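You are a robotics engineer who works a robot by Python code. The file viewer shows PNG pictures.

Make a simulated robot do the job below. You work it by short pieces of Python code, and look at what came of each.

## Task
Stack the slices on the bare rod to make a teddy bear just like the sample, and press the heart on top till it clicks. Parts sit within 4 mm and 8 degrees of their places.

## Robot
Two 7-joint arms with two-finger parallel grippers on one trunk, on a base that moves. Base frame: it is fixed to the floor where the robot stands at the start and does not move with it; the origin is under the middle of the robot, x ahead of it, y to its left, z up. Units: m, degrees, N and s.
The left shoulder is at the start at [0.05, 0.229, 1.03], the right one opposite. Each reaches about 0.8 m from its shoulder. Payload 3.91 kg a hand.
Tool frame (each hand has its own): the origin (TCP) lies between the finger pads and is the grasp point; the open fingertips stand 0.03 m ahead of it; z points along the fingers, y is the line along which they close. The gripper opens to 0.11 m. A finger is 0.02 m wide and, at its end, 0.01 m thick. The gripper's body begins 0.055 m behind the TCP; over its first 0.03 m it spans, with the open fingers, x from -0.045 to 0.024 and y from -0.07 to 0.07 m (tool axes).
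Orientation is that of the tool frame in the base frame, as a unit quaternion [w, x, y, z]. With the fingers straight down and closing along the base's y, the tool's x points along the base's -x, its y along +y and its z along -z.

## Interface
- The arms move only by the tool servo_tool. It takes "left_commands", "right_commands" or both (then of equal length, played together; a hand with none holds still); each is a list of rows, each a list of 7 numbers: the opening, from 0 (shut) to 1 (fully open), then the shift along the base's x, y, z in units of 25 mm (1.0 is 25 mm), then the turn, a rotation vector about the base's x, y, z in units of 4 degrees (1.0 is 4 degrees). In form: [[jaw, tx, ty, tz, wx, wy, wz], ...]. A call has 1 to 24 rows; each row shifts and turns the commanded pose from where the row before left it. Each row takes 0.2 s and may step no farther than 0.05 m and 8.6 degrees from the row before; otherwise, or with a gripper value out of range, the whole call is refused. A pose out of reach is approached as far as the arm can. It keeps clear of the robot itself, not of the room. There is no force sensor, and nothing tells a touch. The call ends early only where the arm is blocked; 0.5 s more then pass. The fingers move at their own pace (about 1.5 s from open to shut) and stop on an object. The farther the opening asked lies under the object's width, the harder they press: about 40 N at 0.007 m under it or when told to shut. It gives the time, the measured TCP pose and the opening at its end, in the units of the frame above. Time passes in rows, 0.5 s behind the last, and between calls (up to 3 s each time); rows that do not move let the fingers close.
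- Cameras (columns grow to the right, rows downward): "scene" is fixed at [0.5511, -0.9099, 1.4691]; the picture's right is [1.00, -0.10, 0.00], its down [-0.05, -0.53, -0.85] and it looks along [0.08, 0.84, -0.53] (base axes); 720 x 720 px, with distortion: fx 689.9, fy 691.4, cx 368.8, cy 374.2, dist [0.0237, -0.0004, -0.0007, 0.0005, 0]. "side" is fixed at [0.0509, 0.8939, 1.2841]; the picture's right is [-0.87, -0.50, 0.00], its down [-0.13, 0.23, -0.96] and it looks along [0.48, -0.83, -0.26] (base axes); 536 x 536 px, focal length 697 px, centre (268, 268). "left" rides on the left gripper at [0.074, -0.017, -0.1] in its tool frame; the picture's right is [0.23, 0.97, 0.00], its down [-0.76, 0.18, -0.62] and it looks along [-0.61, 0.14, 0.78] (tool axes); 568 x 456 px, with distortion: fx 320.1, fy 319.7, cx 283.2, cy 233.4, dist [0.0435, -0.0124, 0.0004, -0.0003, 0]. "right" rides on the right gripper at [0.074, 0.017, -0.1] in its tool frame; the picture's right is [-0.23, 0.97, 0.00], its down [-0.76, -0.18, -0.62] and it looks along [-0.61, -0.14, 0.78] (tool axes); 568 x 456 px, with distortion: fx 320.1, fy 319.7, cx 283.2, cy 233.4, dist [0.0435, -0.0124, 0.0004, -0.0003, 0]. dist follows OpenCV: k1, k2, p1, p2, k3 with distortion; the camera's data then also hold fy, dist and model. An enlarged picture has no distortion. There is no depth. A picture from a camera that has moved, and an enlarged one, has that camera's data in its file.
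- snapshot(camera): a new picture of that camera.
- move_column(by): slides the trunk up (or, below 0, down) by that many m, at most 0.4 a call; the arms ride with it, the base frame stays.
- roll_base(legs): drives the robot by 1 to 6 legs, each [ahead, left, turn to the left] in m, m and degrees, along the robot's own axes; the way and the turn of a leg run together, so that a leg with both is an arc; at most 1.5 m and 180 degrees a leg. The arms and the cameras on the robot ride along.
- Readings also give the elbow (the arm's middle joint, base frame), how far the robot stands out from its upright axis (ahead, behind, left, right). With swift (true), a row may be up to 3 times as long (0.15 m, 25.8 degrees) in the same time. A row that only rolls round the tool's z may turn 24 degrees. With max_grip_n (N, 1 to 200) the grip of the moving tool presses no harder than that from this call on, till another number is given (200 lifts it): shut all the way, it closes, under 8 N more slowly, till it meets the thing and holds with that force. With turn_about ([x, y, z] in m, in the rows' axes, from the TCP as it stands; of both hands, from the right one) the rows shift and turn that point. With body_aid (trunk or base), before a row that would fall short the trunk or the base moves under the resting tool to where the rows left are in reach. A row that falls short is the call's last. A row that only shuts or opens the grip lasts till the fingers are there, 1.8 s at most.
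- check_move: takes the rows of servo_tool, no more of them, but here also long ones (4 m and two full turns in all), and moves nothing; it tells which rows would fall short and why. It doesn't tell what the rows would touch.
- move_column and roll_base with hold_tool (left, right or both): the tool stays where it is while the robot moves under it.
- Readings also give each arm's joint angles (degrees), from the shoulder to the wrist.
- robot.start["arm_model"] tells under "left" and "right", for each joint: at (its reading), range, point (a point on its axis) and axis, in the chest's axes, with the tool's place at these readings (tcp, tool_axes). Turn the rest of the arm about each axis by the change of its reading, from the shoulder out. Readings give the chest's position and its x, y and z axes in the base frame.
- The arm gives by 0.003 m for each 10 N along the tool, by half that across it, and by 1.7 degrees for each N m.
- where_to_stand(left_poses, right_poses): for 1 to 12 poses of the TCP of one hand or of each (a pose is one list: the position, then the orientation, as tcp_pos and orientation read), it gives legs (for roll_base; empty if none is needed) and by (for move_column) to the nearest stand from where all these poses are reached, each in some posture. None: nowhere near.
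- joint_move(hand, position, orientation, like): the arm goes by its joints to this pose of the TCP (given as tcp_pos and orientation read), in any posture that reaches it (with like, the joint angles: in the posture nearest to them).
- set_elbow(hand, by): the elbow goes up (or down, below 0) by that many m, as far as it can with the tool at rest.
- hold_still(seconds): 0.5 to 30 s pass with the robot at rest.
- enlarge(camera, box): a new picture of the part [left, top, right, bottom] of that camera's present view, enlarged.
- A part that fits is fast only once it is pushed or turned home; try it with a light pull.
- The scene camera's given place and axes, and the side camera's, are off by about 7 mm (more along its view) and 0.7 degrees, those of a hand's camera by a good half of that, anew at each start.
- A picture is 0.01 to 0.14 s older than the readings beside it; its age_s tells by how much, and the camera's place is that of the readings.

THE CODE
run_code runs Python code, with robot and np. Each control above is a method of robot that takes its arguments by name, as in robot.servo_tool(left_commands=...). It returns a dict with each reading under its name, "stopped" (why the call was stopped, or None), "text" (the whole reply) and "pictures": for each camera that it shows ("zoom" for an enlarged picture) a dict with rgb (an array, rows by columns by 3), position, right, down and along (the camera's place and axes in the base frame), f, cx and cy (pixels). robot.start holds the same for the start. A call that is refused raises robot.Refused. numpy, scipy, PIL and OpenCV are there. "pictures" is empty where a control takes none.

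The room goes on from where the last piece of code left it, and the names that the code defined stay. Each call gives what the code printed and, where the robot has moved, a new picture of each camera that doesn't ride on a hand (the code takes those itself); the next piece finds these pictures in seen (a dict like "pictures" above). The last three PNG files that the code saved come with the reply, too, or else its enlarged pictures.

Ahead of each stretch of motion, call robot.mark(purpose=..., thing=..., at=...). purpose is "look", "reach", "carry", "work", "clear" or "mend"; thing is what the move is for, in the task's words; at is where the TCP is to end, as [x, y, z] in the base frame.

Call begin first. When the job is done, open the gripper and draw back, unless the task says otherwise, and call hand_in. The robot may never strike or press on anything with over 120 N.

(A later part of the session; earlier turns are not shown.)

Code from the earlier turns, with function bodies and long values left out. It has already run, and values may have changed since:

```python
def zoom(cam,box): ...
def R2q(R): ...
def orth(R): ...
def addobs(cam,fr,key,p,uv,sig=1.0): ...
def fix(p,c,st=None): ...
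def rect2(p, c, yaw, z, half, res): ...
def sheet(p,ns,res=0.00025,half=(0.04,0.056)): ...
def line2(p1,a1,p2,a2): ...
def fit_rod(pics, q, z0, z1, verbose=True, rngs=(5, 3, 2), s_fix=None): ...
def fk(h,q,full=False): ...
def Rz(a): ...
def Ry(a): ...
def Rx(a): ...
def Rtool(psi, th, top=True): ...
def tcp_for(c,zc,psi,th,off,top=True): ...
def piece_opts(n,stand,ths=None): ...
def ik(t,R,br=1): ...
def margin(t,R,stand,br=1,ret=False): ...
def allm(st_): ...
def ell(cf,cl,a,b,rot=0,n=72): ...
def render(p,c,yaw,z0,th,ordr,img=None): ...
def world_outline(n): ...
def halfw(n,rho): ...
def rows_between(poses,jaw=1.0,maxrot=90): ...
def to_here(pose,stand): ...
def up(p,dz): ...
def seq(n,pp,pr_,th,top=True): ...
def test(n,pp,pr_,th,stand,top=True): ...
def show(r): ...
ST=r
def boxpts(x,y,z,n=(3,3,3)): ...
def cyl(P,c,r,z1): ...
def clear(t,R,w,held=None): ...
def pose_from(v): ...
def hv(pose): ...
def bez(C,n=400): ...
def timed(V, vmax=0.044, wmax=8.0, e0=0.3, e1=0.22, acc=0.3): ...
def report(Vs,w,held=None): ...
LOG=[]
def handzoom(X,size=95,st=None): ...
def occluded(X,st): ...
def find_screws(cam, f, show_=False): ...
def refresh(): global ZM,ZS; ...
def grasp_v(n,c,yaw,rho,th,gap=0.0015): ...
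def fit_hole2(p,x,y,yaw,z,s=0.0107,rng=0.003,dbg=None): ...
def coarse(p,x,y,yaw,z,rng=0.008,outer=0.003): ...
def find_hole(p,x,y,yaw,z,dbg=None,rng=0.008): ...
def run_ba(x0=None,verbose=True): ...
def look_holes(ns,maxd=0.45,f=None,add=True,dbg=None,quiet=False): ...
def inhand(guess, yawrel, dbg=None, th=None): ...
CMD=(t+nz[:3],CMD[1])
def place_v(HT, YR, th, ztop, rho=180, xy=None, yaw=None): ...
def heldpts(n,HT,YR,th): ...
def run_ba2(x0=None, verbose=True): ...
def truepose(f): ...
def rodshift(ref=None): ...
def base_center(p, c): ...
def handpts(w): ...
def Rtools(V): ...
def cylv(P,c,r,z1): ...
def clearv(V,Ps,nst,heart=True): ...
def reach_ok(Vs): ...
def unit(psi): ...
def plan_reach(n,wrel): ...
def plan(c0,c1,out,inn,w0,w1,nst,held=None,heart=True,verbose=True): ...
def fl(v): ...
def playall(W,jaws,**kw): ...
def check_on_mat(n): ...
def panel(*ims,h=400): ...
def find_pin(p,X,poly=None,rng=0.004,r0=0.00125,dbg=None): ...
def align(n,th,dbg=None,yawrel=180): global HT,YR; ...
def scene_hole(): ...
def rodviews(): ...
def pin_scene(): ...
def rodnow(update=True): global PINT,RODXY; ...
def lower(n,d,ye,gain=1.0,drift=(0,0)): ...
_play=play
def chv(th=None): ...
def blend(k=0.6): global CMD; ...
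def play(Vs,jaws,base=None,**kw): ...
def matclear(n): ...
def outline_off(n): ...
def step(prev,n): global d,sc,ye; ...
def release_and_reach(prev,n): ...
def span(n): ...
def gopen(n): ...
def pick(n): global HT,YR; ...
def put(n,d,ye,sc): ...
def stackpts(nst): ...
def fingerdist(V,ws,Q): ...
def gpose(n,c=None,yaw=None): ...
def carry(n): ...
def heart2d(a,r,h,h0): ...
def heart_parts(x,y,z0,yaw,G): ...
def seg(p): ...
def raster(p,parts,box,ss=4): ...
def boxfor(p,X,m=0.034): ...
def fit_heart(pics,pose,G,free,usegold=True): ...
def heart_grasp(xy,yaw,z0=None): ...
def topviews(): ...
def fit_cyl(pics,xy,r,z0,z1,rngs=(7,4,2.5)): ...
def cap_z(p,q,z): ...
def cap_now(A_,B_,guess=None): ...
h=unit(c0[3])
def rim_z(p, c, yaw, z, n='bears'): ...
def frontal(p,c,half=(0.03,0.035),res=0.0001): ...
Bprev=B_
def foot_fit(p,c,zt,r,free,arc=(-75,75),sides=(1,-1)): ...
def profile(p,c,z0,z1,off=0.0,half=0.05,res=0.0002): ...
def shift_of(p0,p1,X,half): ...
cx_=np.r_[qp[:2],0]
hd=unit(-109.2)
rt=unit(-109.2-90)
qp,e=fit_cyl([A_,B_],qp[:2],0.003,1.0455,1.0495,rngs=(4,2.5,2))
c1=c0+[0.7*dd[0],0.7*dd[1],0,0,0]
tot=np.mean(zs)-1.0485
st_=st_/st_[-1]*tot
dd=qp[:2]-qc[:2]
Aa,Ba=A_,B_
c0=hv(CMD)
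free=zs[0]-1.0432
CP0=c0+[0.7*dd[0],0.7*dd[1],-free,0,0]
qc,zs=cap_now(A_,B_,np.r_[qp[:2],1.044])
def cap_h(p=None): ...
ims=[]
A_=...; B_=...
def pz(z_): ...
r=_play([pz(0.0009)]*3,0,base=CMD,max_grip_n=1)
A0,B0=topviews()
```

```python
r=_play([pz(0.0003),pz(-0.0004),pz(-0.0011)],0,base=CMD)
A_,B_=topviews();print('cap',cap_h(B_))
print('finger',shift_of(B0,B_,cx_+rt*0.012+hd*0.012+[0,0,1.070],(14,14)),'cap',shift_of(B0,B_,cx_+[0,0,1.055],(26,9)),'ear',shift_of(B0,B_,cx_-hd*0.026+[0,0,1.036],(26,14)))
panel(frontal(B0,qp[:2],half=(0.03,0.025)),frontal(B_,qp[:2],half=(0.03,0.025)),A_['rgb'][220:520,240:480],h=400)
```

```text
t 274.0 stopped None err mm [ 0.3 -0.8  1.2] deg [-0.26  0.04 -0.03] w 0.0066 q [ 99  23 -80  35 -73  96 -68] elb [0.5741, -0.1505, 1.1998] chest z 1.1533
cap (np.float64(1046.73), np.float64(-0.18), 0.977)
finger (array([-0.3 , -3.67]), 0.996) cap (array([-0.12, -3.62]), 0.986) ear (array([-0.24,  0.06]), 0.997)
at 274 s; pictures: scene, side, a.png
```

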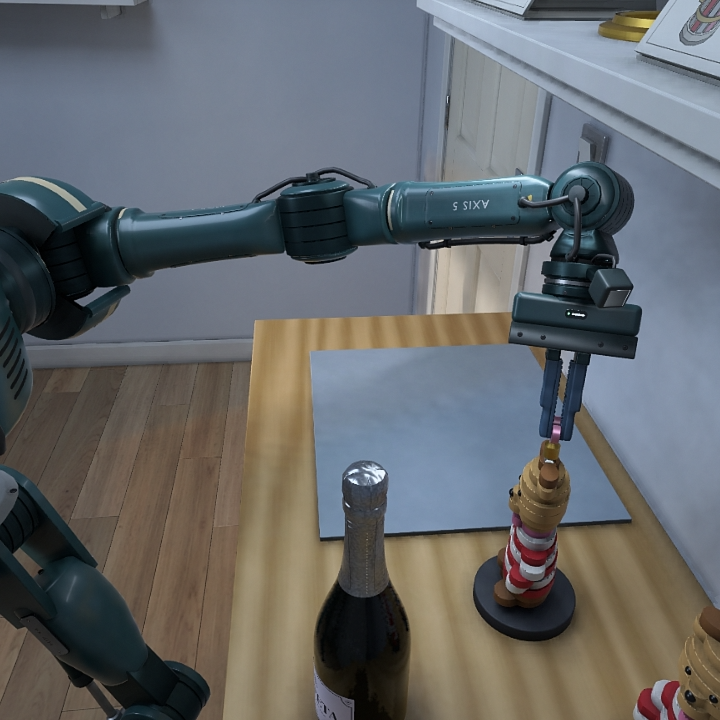

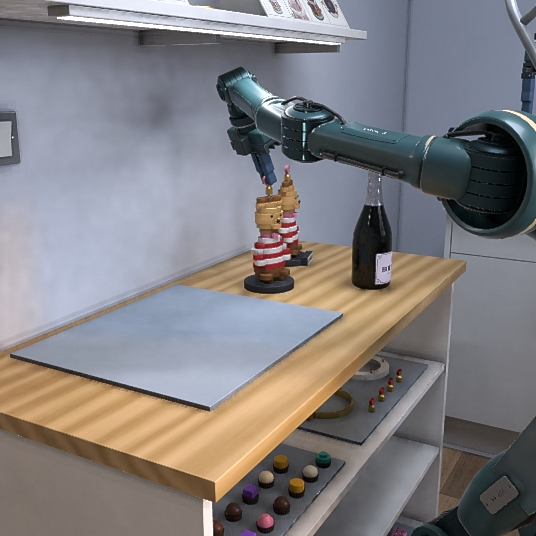

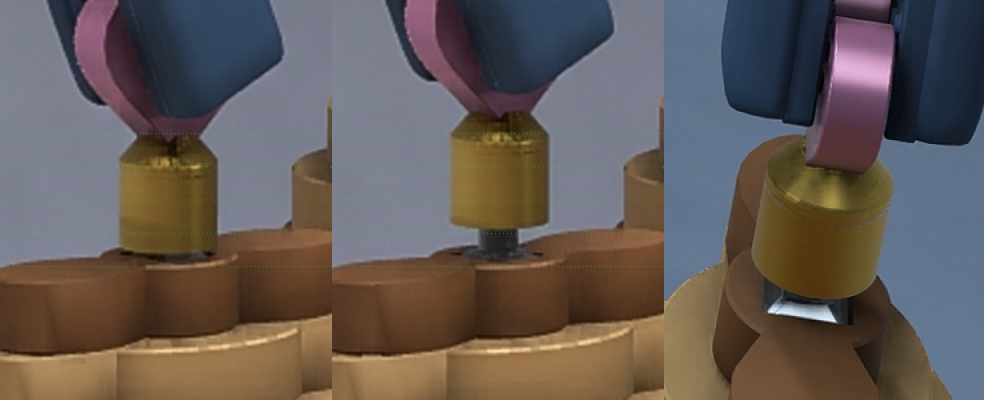

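```python
c0=hv(CMD);top=c0+[0,0,0.029,0,0]
robot.mark(purpose='mend',thing='lift the loose heart clear of the pin',at=fl(top))
r=_play([c0]+[c0+(top-c0)*a for a in(.1,.32,.62,.88,1)],0,base=CMD,max_grip_n=36)
A_,B_=topviews();qc,zs=cap_now(A_,B_,np.r_[qp[:2],1.0753])
qp,e=fit_cyl([A_,B_],qp[:2],0.003,1.0455,1.0495,rngs=(4,2.5,2));print('pin',qp*1e3,e,'pin-cap',(qp[:2]-qc[:2])*1e3)
panel(A_['rgb'][100:520,220:520],B_['rgb'][100:370,180:360],h=400)
```

```text
t 275.5 stopped None err mm [ 0.5 -0.9  1.8] deg [-0.26  0.04 -0.03] w 0.0057 q [102  20 -80  29 -73  99 -69] elb [0.5666, -0.1663, 1.2182] chest z 1.1533
  cap [ 787.21 -395.99    7.37] e 0.03 bottom z [1075.18 1075.08] by reading [ 786.6 -396.3 1075.3]
pin [ 786.5326 -396.3893    2.9559] 0.10225422934615835 pin-cap [-0.6794 -0.3951]
at 276 s; pictures: scene, side, a.png
```

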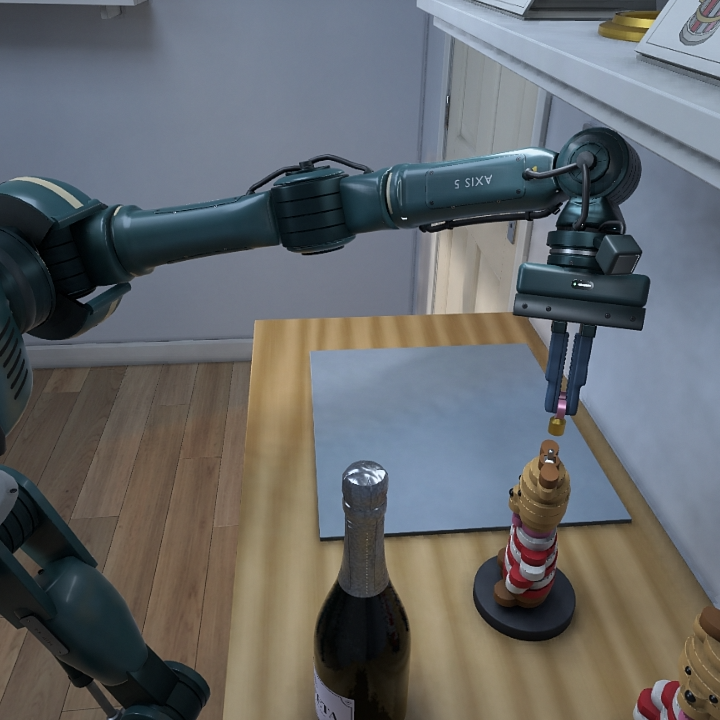

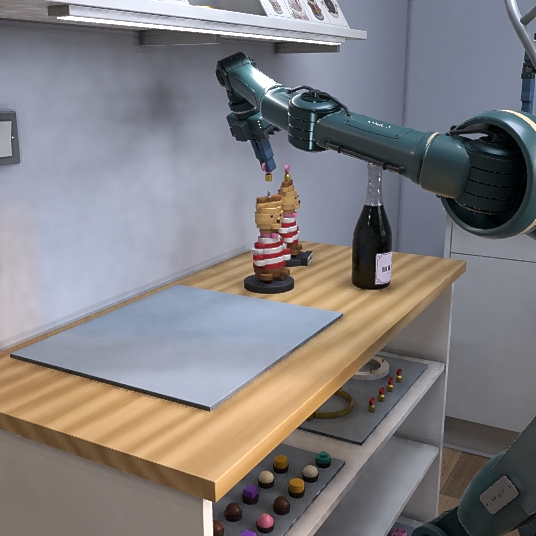

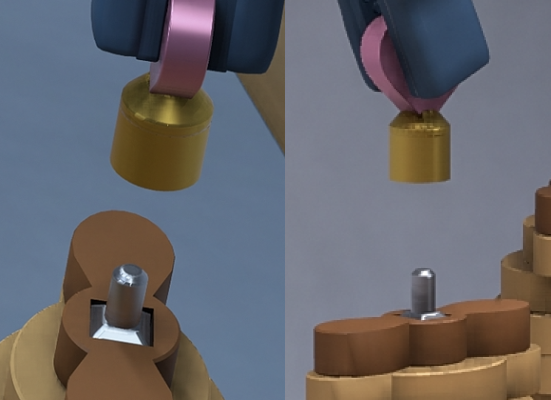

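```python
dd=qp[:2]-qc[:2];c0=hv(CMD);c1=c0+[0.6*dd[0],0.6*dd[1],0,0,0];tot=np.mean(zs)-1.0485
robot.mark(purpose='mend',thing='press the heart home again',at=fl(c1-[0,0,tot+0.0054,0,0]))
st_=np.cumsum([4,7,6.5,3.8,2.5,2,1.8]);st_=st_/st_[-1]*tot
r=_play([c1-[0,0,z_,0,0] for z_ in st_],0,base=CMD)
A_,B_=topviews();qc,zs=cap_now(A_,B_,np.r_[qp[:2],1.0485]);dd=qp[:2]-qc[:2];hh=cap_h(B_);print('pin-cap',dd*1e3,hh)
assert np.linalg.norm(dd)<0.0009 and abs(hh[0]-1048.5)<2
c0=hv(CMD);free=hh[0]*1e-3-1.0430;CP0=c0+[0.7*dd[0],0.7*dd[1],-free,0,0]
W=[c0+(CP0-c0)*.5,CP0]+[pz(z_*1e-3) for z_ in(2.5,5,7,7,7,4.5,2.2,2.2,2.2)]
r=_play(W,[0]*(len(W)-1)+[0.013],base=CMD)
A0,B0=topviews();print('released',cap_h(B0))
panel(frontal(B0,qp[:2],half=(0.04,0.03)),A0['rgb'][180:520,220:500],fix(zoom('left',[220,130,380,258]),'left',ST),h=480)
```

```text
t 277.5 stopped None err mm [-0.8  0.8  0.4] deg [-0.26  0.04 -0.03] w 0.0057 q [ 99  23 -80  35 -73  96 -67] elb [0.5729, -0.1534, 1.2022] chest z 1.1532
  cap [ 786.18 -396.24    7.41] e 0.04 bottom z [1047.91 1047.67] by reading [ 786.5 -396.4 1048.5]
pin-cap [ 0.3487 -0.1487] (np.float64(1047.65), np.float64(-0.18), 0.98)
t 279.9 stopped None err mm [0.4 1.4 1.4] deg [-0.17 -0.04  0.08] w 0.0129 q [ 98  23 -80  36 -74  95 -67] elb [0.5723, -0.1471, 1.1993] chest z 1.1532
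released (np.float64(1043.01), np.float64(-0.36), 0.881)
at 280 s; pictures: scene, side, a.png
```

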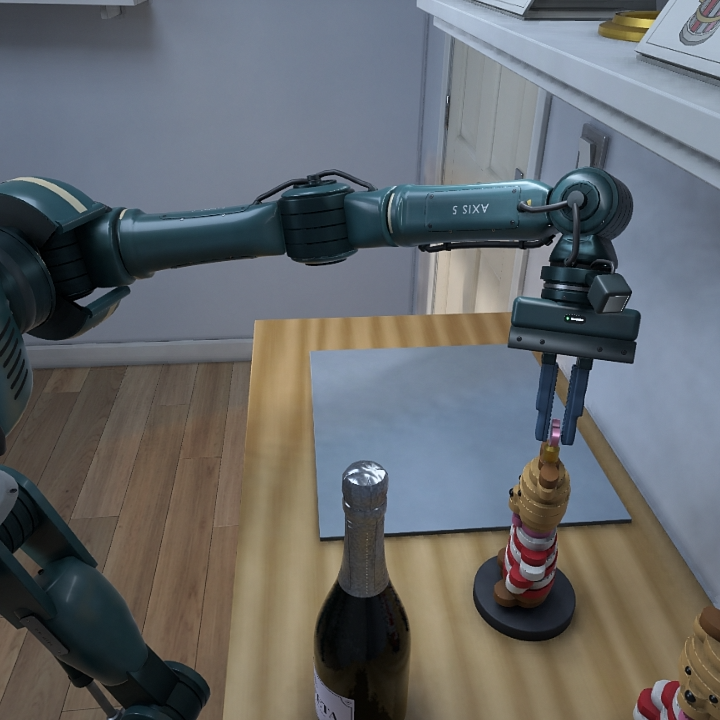

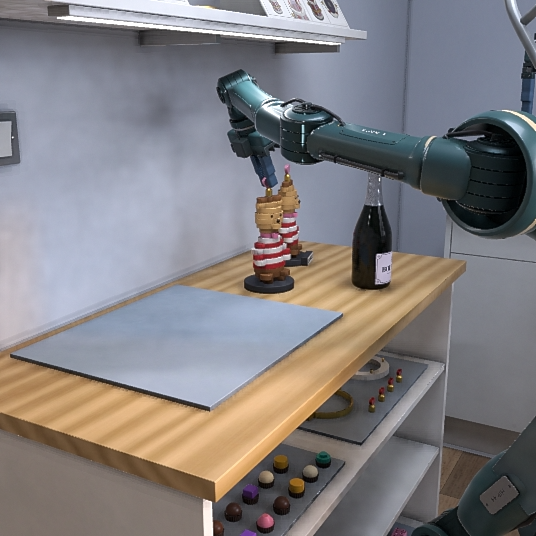

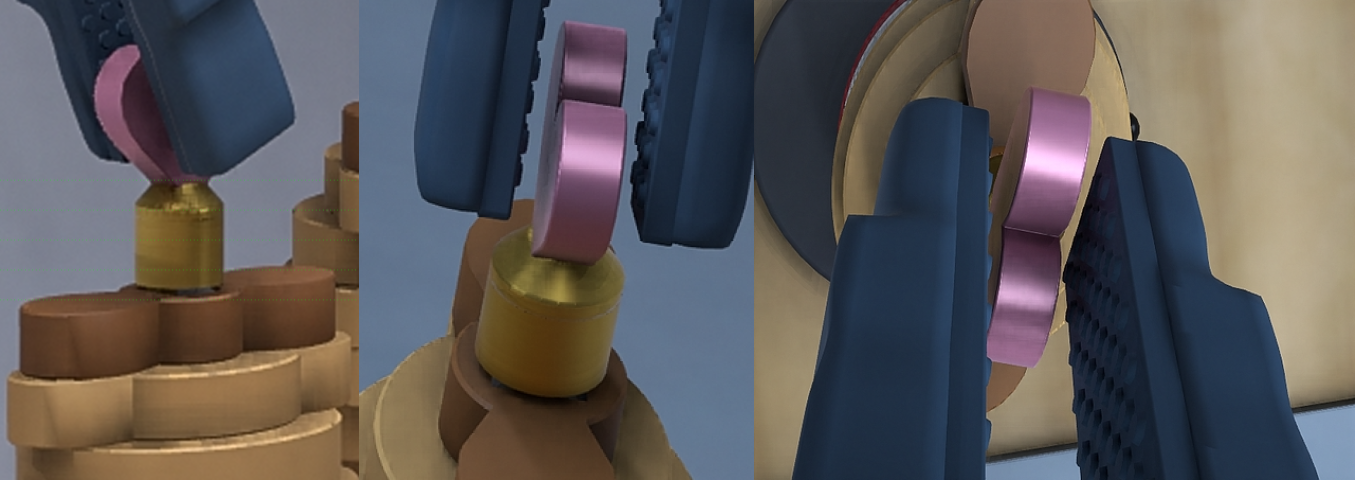

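```python
c0=hv(CMD)
robot.mark(purpose='work',thing='light pull to check the heart',at=fl(c0+[0,0,0.005,0,0]))
r=_play([c0],0.0063,base=CMD,max_grip_n=1)
A1,B1=topviews();print('touch',r['left_gripper_width'],cap_h(B1))
if r['left_gripper_width']>0.0072:
    r=_play([c0],0.0063,base=CMD);A1,B1=topviews();print('touch',r['left_gripper_width'],cap_h(B1))
panel(frontal(B1,qp[:2],half=(0.04,0.03)),A1['rgb'][180:520,220:500],fix(zoom('left',[220,130,380,258]),'left',ST),h=400)
```

```text
t 280.5 stopped None err mm [0.5 1.4 1.5] deg [-0.17 -0.04  0.08] w 0.0063 q [ 98  23 -80  36 -74  95 -67] elb [0.5723, -0.1471, 1.1993] chest z 1.1533
touch 0.0063 (np.float64(1042.95), np.float64(-0.3), 0.977)
at 281 s; pictures: scene, side, a.png
```

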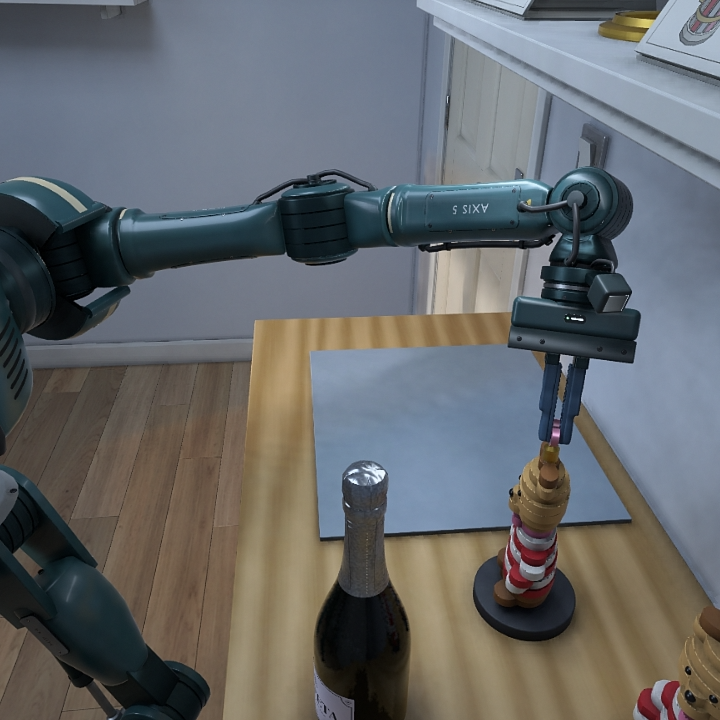

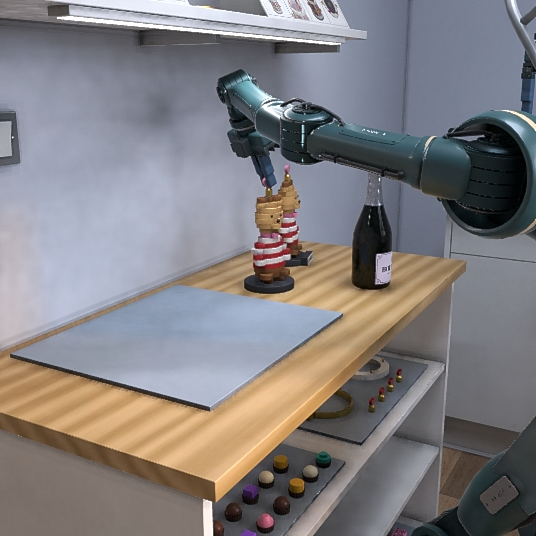

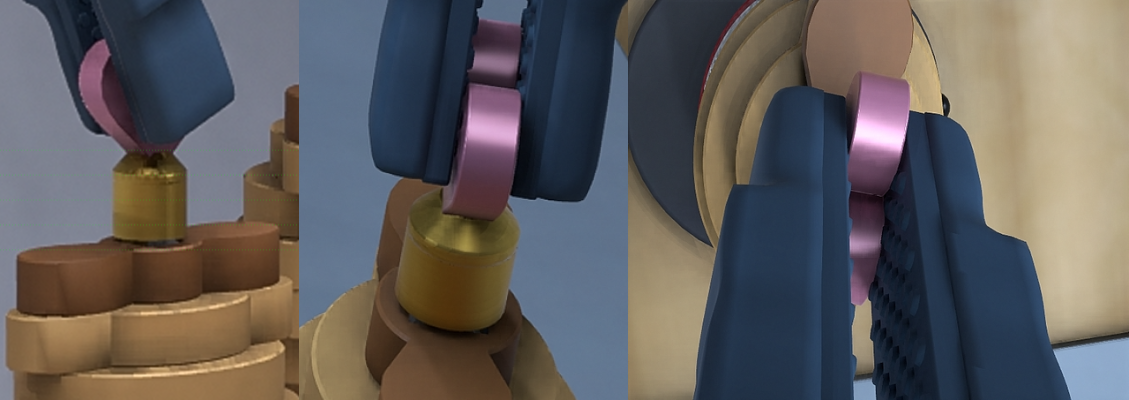

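```python
r=robot.hold_still(seconds=1.0);ST=r;print(r['left_gripper_width'],r['clock'])
for c_,r_ in LOG[-24:]: print(r_['clock'],r_['left_gripper_width'],end=' | ')
def fgap(p,st):
    z=fix(zoom('scene',[500,350,620,470]),'scene');return z
A2,B2=topviews()
print('fingers since the touch',shift_of(A1,A2,cx_+rt*0.012+hd*0.012+[0,0,1.070],(25,30)),shift_of(A1,A2,cx_-rt*0.012+hd*0.012+[0,0,1.070],(25,30)))
panel(A1['rgb'][220:420,280:480],A2['rgb'][220:420,280:480],h=400)
```

```text
0.0071 281.5
252.6 0.006 | 253.9 0.006 | 255.5 0.006 | 256.3 0.006 | 257.3 0.006 | 258.5 0.0067 | 259.9 0.0059 | 261.4 0.0059 | 263.3 0.0059 | 264.4 0.0059 | 265.8 0.0068 | 267.2 0.0056 | 269.0 0.0056 | 269.7 0.0056 | 270.2 0.0056 | 270.7 0.0056 | 271.1 0.0056 | 271.8 0.0056 | 272.9 0.0067 | 274.0 0.0066 | 275.5 0.0057 | 277.5 0.0057 | 279.9 0.0129 | 280.5 0.0063 | fingers since the touch (array([-0.11,  0.  ]), 0.987) (array([0.3, 0. ]), 0.999)
at 282 s; pictures: scene, side, a.png
```

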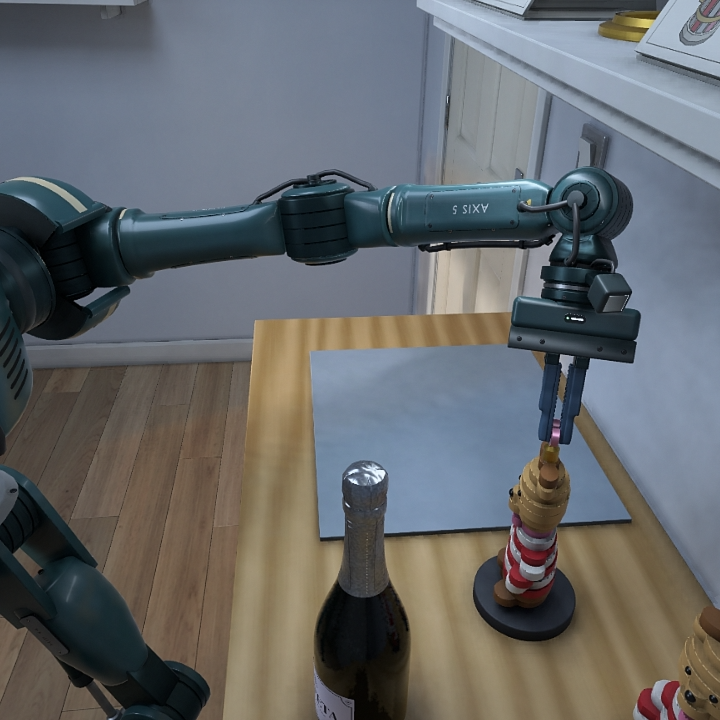

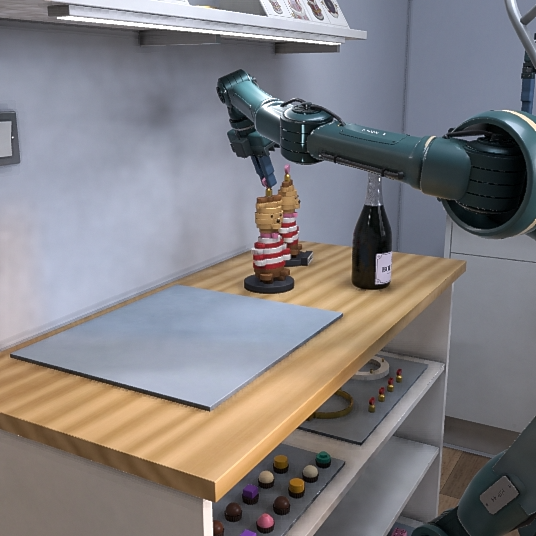

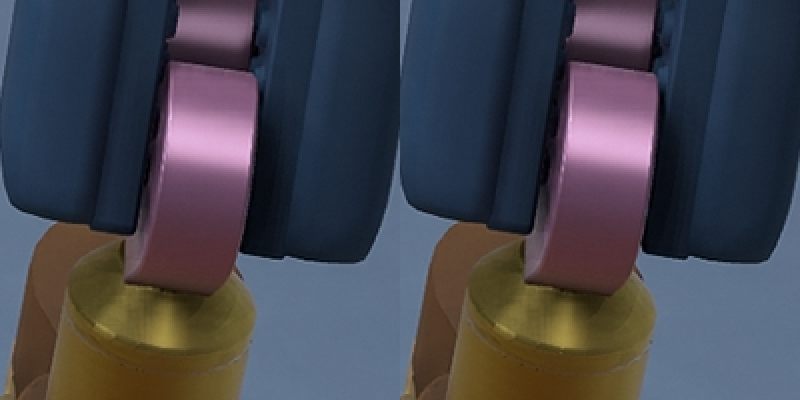

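```python
c0=hv(CMD)
print(c0, ST.get('left') if isinstance(ST,dict) and 'left' in ST else list(ST.keys()))
robot.mark(purpose='work',thing='light pull to check the heart',at=[float(x) for x in c0[:3]+[0,0,0.005]])
r=_play([c0+[0,0,z,0,0] for z in (.001,.0025,.004,.005)],0.0063,base=CMD)
A_,B_=topviews()
print(cap_h(B_))
print(shift_of(B2,B_,cx_+rt*0.012+hd*0.012+[0,0,1.070],(14,14)))
panel(frontal(B2,qp[:2],half=(0.03,0.025)),frontal(B_,qp[:2],half=(0.03,0.025)))
```

```text
[   0.7892   -0.3879    1.0917 -109.2      24.    ] ['stopped', 'text', 'clock', 'left_tcp_pos', 'left_orientation', 'left_gripper_width', 'left_joint angles', 'left_elbow', 'right_tcp_pos', 'right_orientation', 'right_gripper_width', 'right_joint angles', 'right_elbow', 'trunk travel left (down, up)', 'robot x, y, heading', 'stands out', 'chest position', 'chest axes', 'pictures']
t 282.6 stopped None err mm [0.4 0.1 0. ] deg [0.01 0.09 0.04] w 0.0072 q [ 99  23 -80  34 -74  96 -68] elb [0.574, -0.1529, 1.1993] chest z 1.1533
(np.float64(1043.13), np.float64(-0.84), 0.967)
(array([ 0.18, -3.61]), 0.994)
at 283 s; pictures: scene, side, a.png
```

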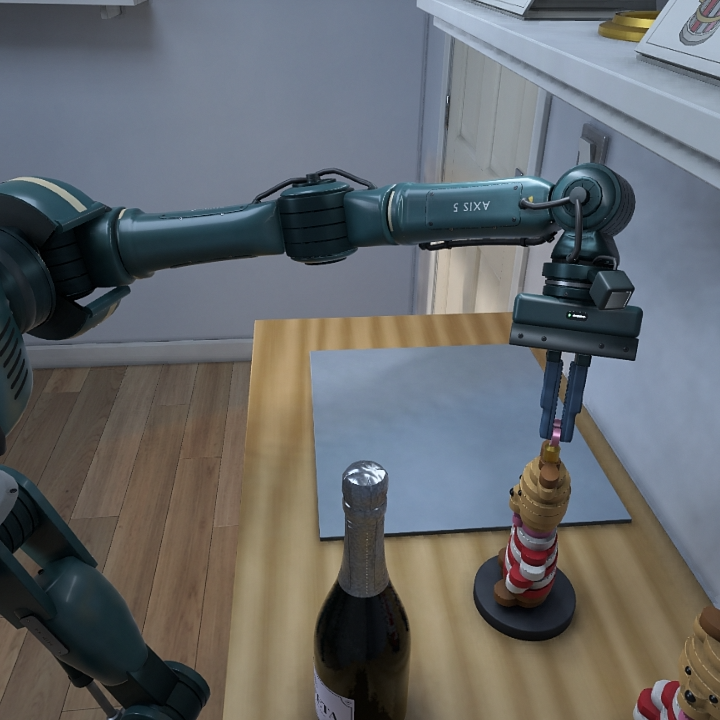

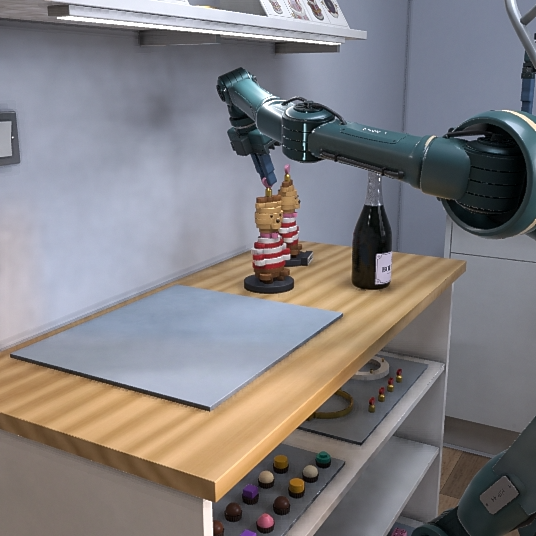

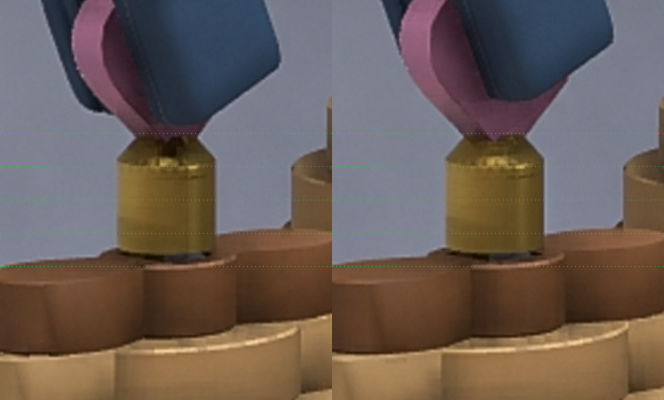

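```python
c0=hv(CMD); print(c0)
hb=-unit(-109.2); print(hb)
```

```text
[   0.7892   -0.3879    1.0967 -109.2      24.    ]
[ 0.3289  0.9444 -0.    ]
at 283 s; pictures: none, as the robot has not moved
```

```python
c0=hv(CMD)
hb=np.r_[-unit(-109.2)[:3],0,0]
c1=np.array([0.74,-0.20,1.11,-105.,24.])
V=timed(bez([c0,c0+hb*0.05+[0,0,0.014,0,0],c1+[0.035,-0.06,0,-2,0],c1]),vmax=0.04)
print(np.round(V,3))
ok=reach_ok(V)
print(ok)
if ok:
    robot.mark(purpose='clear',thing='heart',at=[float(x) for x in c1[:3]])
    jaws=[0.04]+list(np.minimum(0.11,0.04+0.07*np.arange(1,len(V)+1)/(len(V)-1)))
    r=_play([c0]+list(V),jaws,base=CMD,max_grip_n=200)
    A_,B_=topviews()
    print(cap_h(B_))
    panel(frontal(B2,qp[:2],half=(0.03,0.025)),frontal(B_,qp[:2],half=(0.03,0.025)))
```

```text
[[   0.792   -0.377    1.099 -109.168   24.   ]
 [   0.794   -0.356    1.104 -108.949   24.   ]
 [   0.79    -0.322    1.107 -108.376   24.   ]
 [   0.78    -0.287    1.109 -107.55    24.   ]
 [   0.766   -0.252    1.11  -106.609   24.   ]
 [   0.753   -0.224    1.11  -105.781   24.   ]
 [   0.744   -0.207    1.11  -105.235   24.   ]
 [   0.74    -0.2      1.11  -105.      24.   ]]
True
t 285.7 stopped None err mm [-0.2 -1.3  0.4] deg [-0.21  0.13 -0.15] w 0.11 q [ 99  60 -79  74 -69  98 -59] elb [0.5309, 0.0406, 1.1854] chest z 1.1533
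(np.float64(1039.4), np.float64(-15.8), 0.544)
at 286 s; pictures: scene, side, a.png
```

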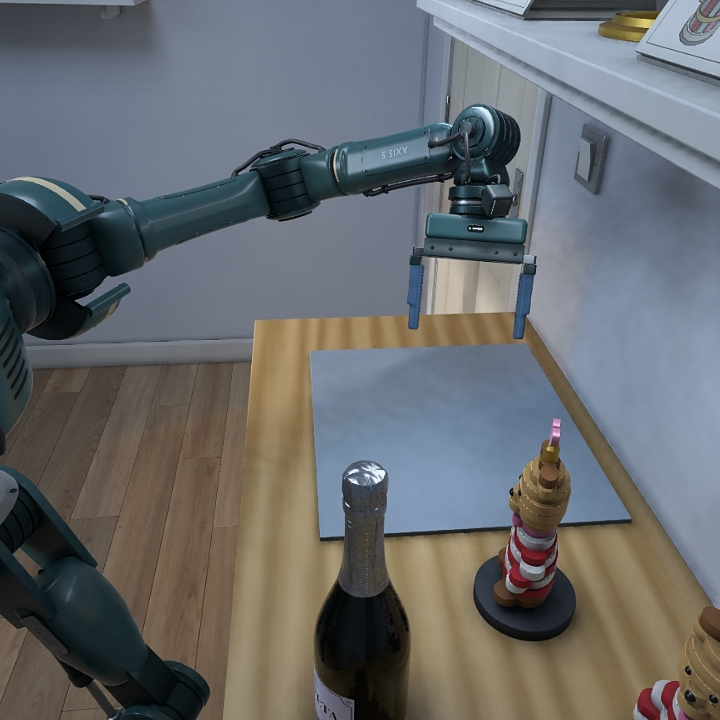

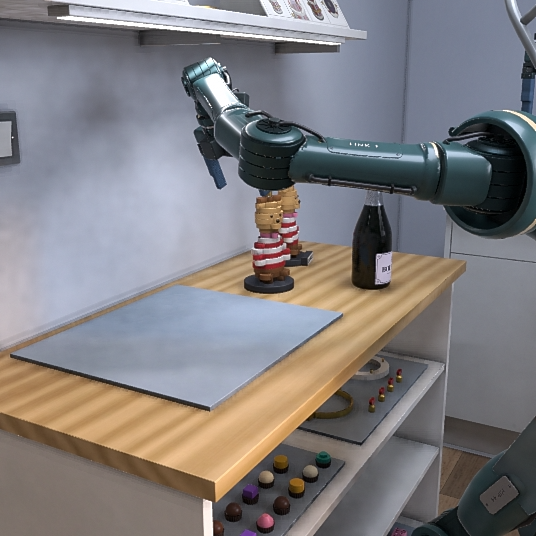

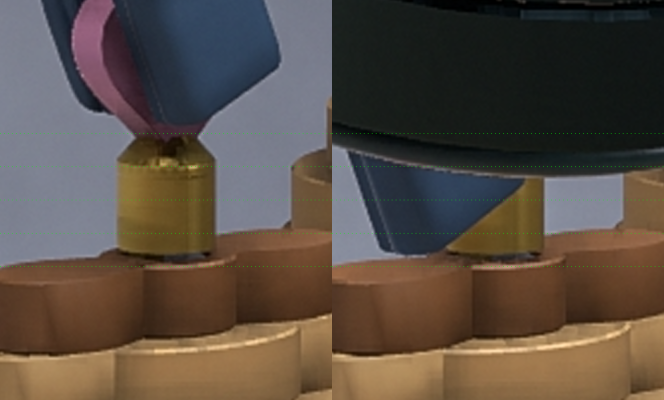

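```python
from PIL import Image
print('scene, cap shift', shift_of(A2,A_,np.r_[qp[:2],1.047],(20,20)))
print('side, cap lower right edge shift', shift_of(B2,B_,np.r_[qp[:2],1.044]+np.array(B2['right'])*0.006,(14,14)))
panel(frontal(A2,qp[:2],half=(0.03,0.04)),frontal(A_,qp[:2],half=(0.03,0.04)))
z=robot.enlarge(camera='scene',box=[420,410,720,710])['pictures']['zoom']['rgb']
Image.fromarray(np.asarray(z,np.uint8)).save('b.png')
L=robot.snapshot(camera='left')['pictures']['left']['rgb']
Image.fromarray(np.asarray(L,np.uint8)).save('c.png')
```

```text
scene, cap shift (array([ 0.31, -0.14]), 0.954)
side, cap lower right edge shift (array([-0.54,  0.  ]), 0.98)
at 286 s; pictures: a.png, b.png, c.png
```

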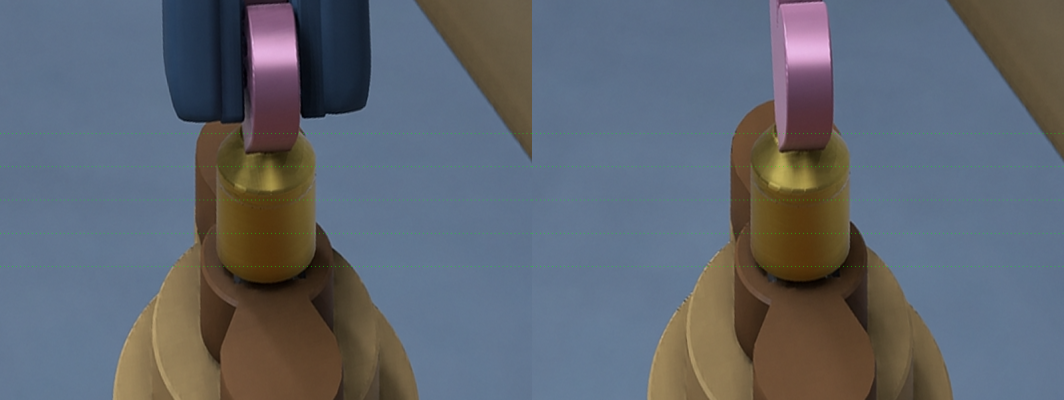

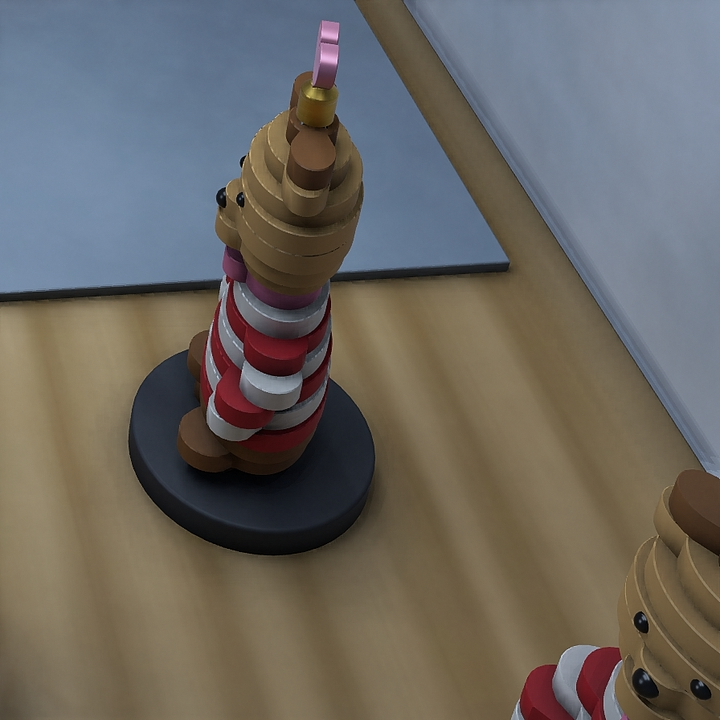

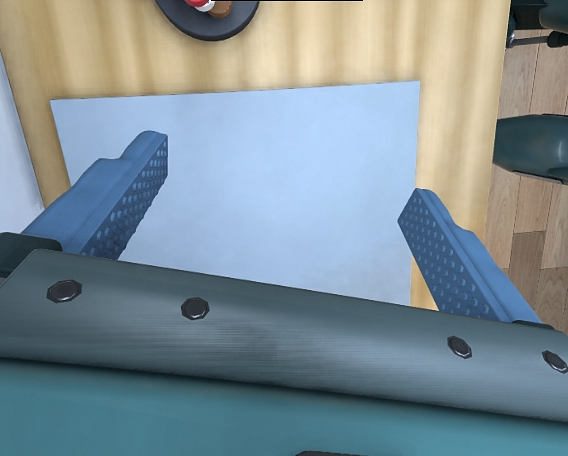

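Request:
hand_in()

```text
Handed in.
```

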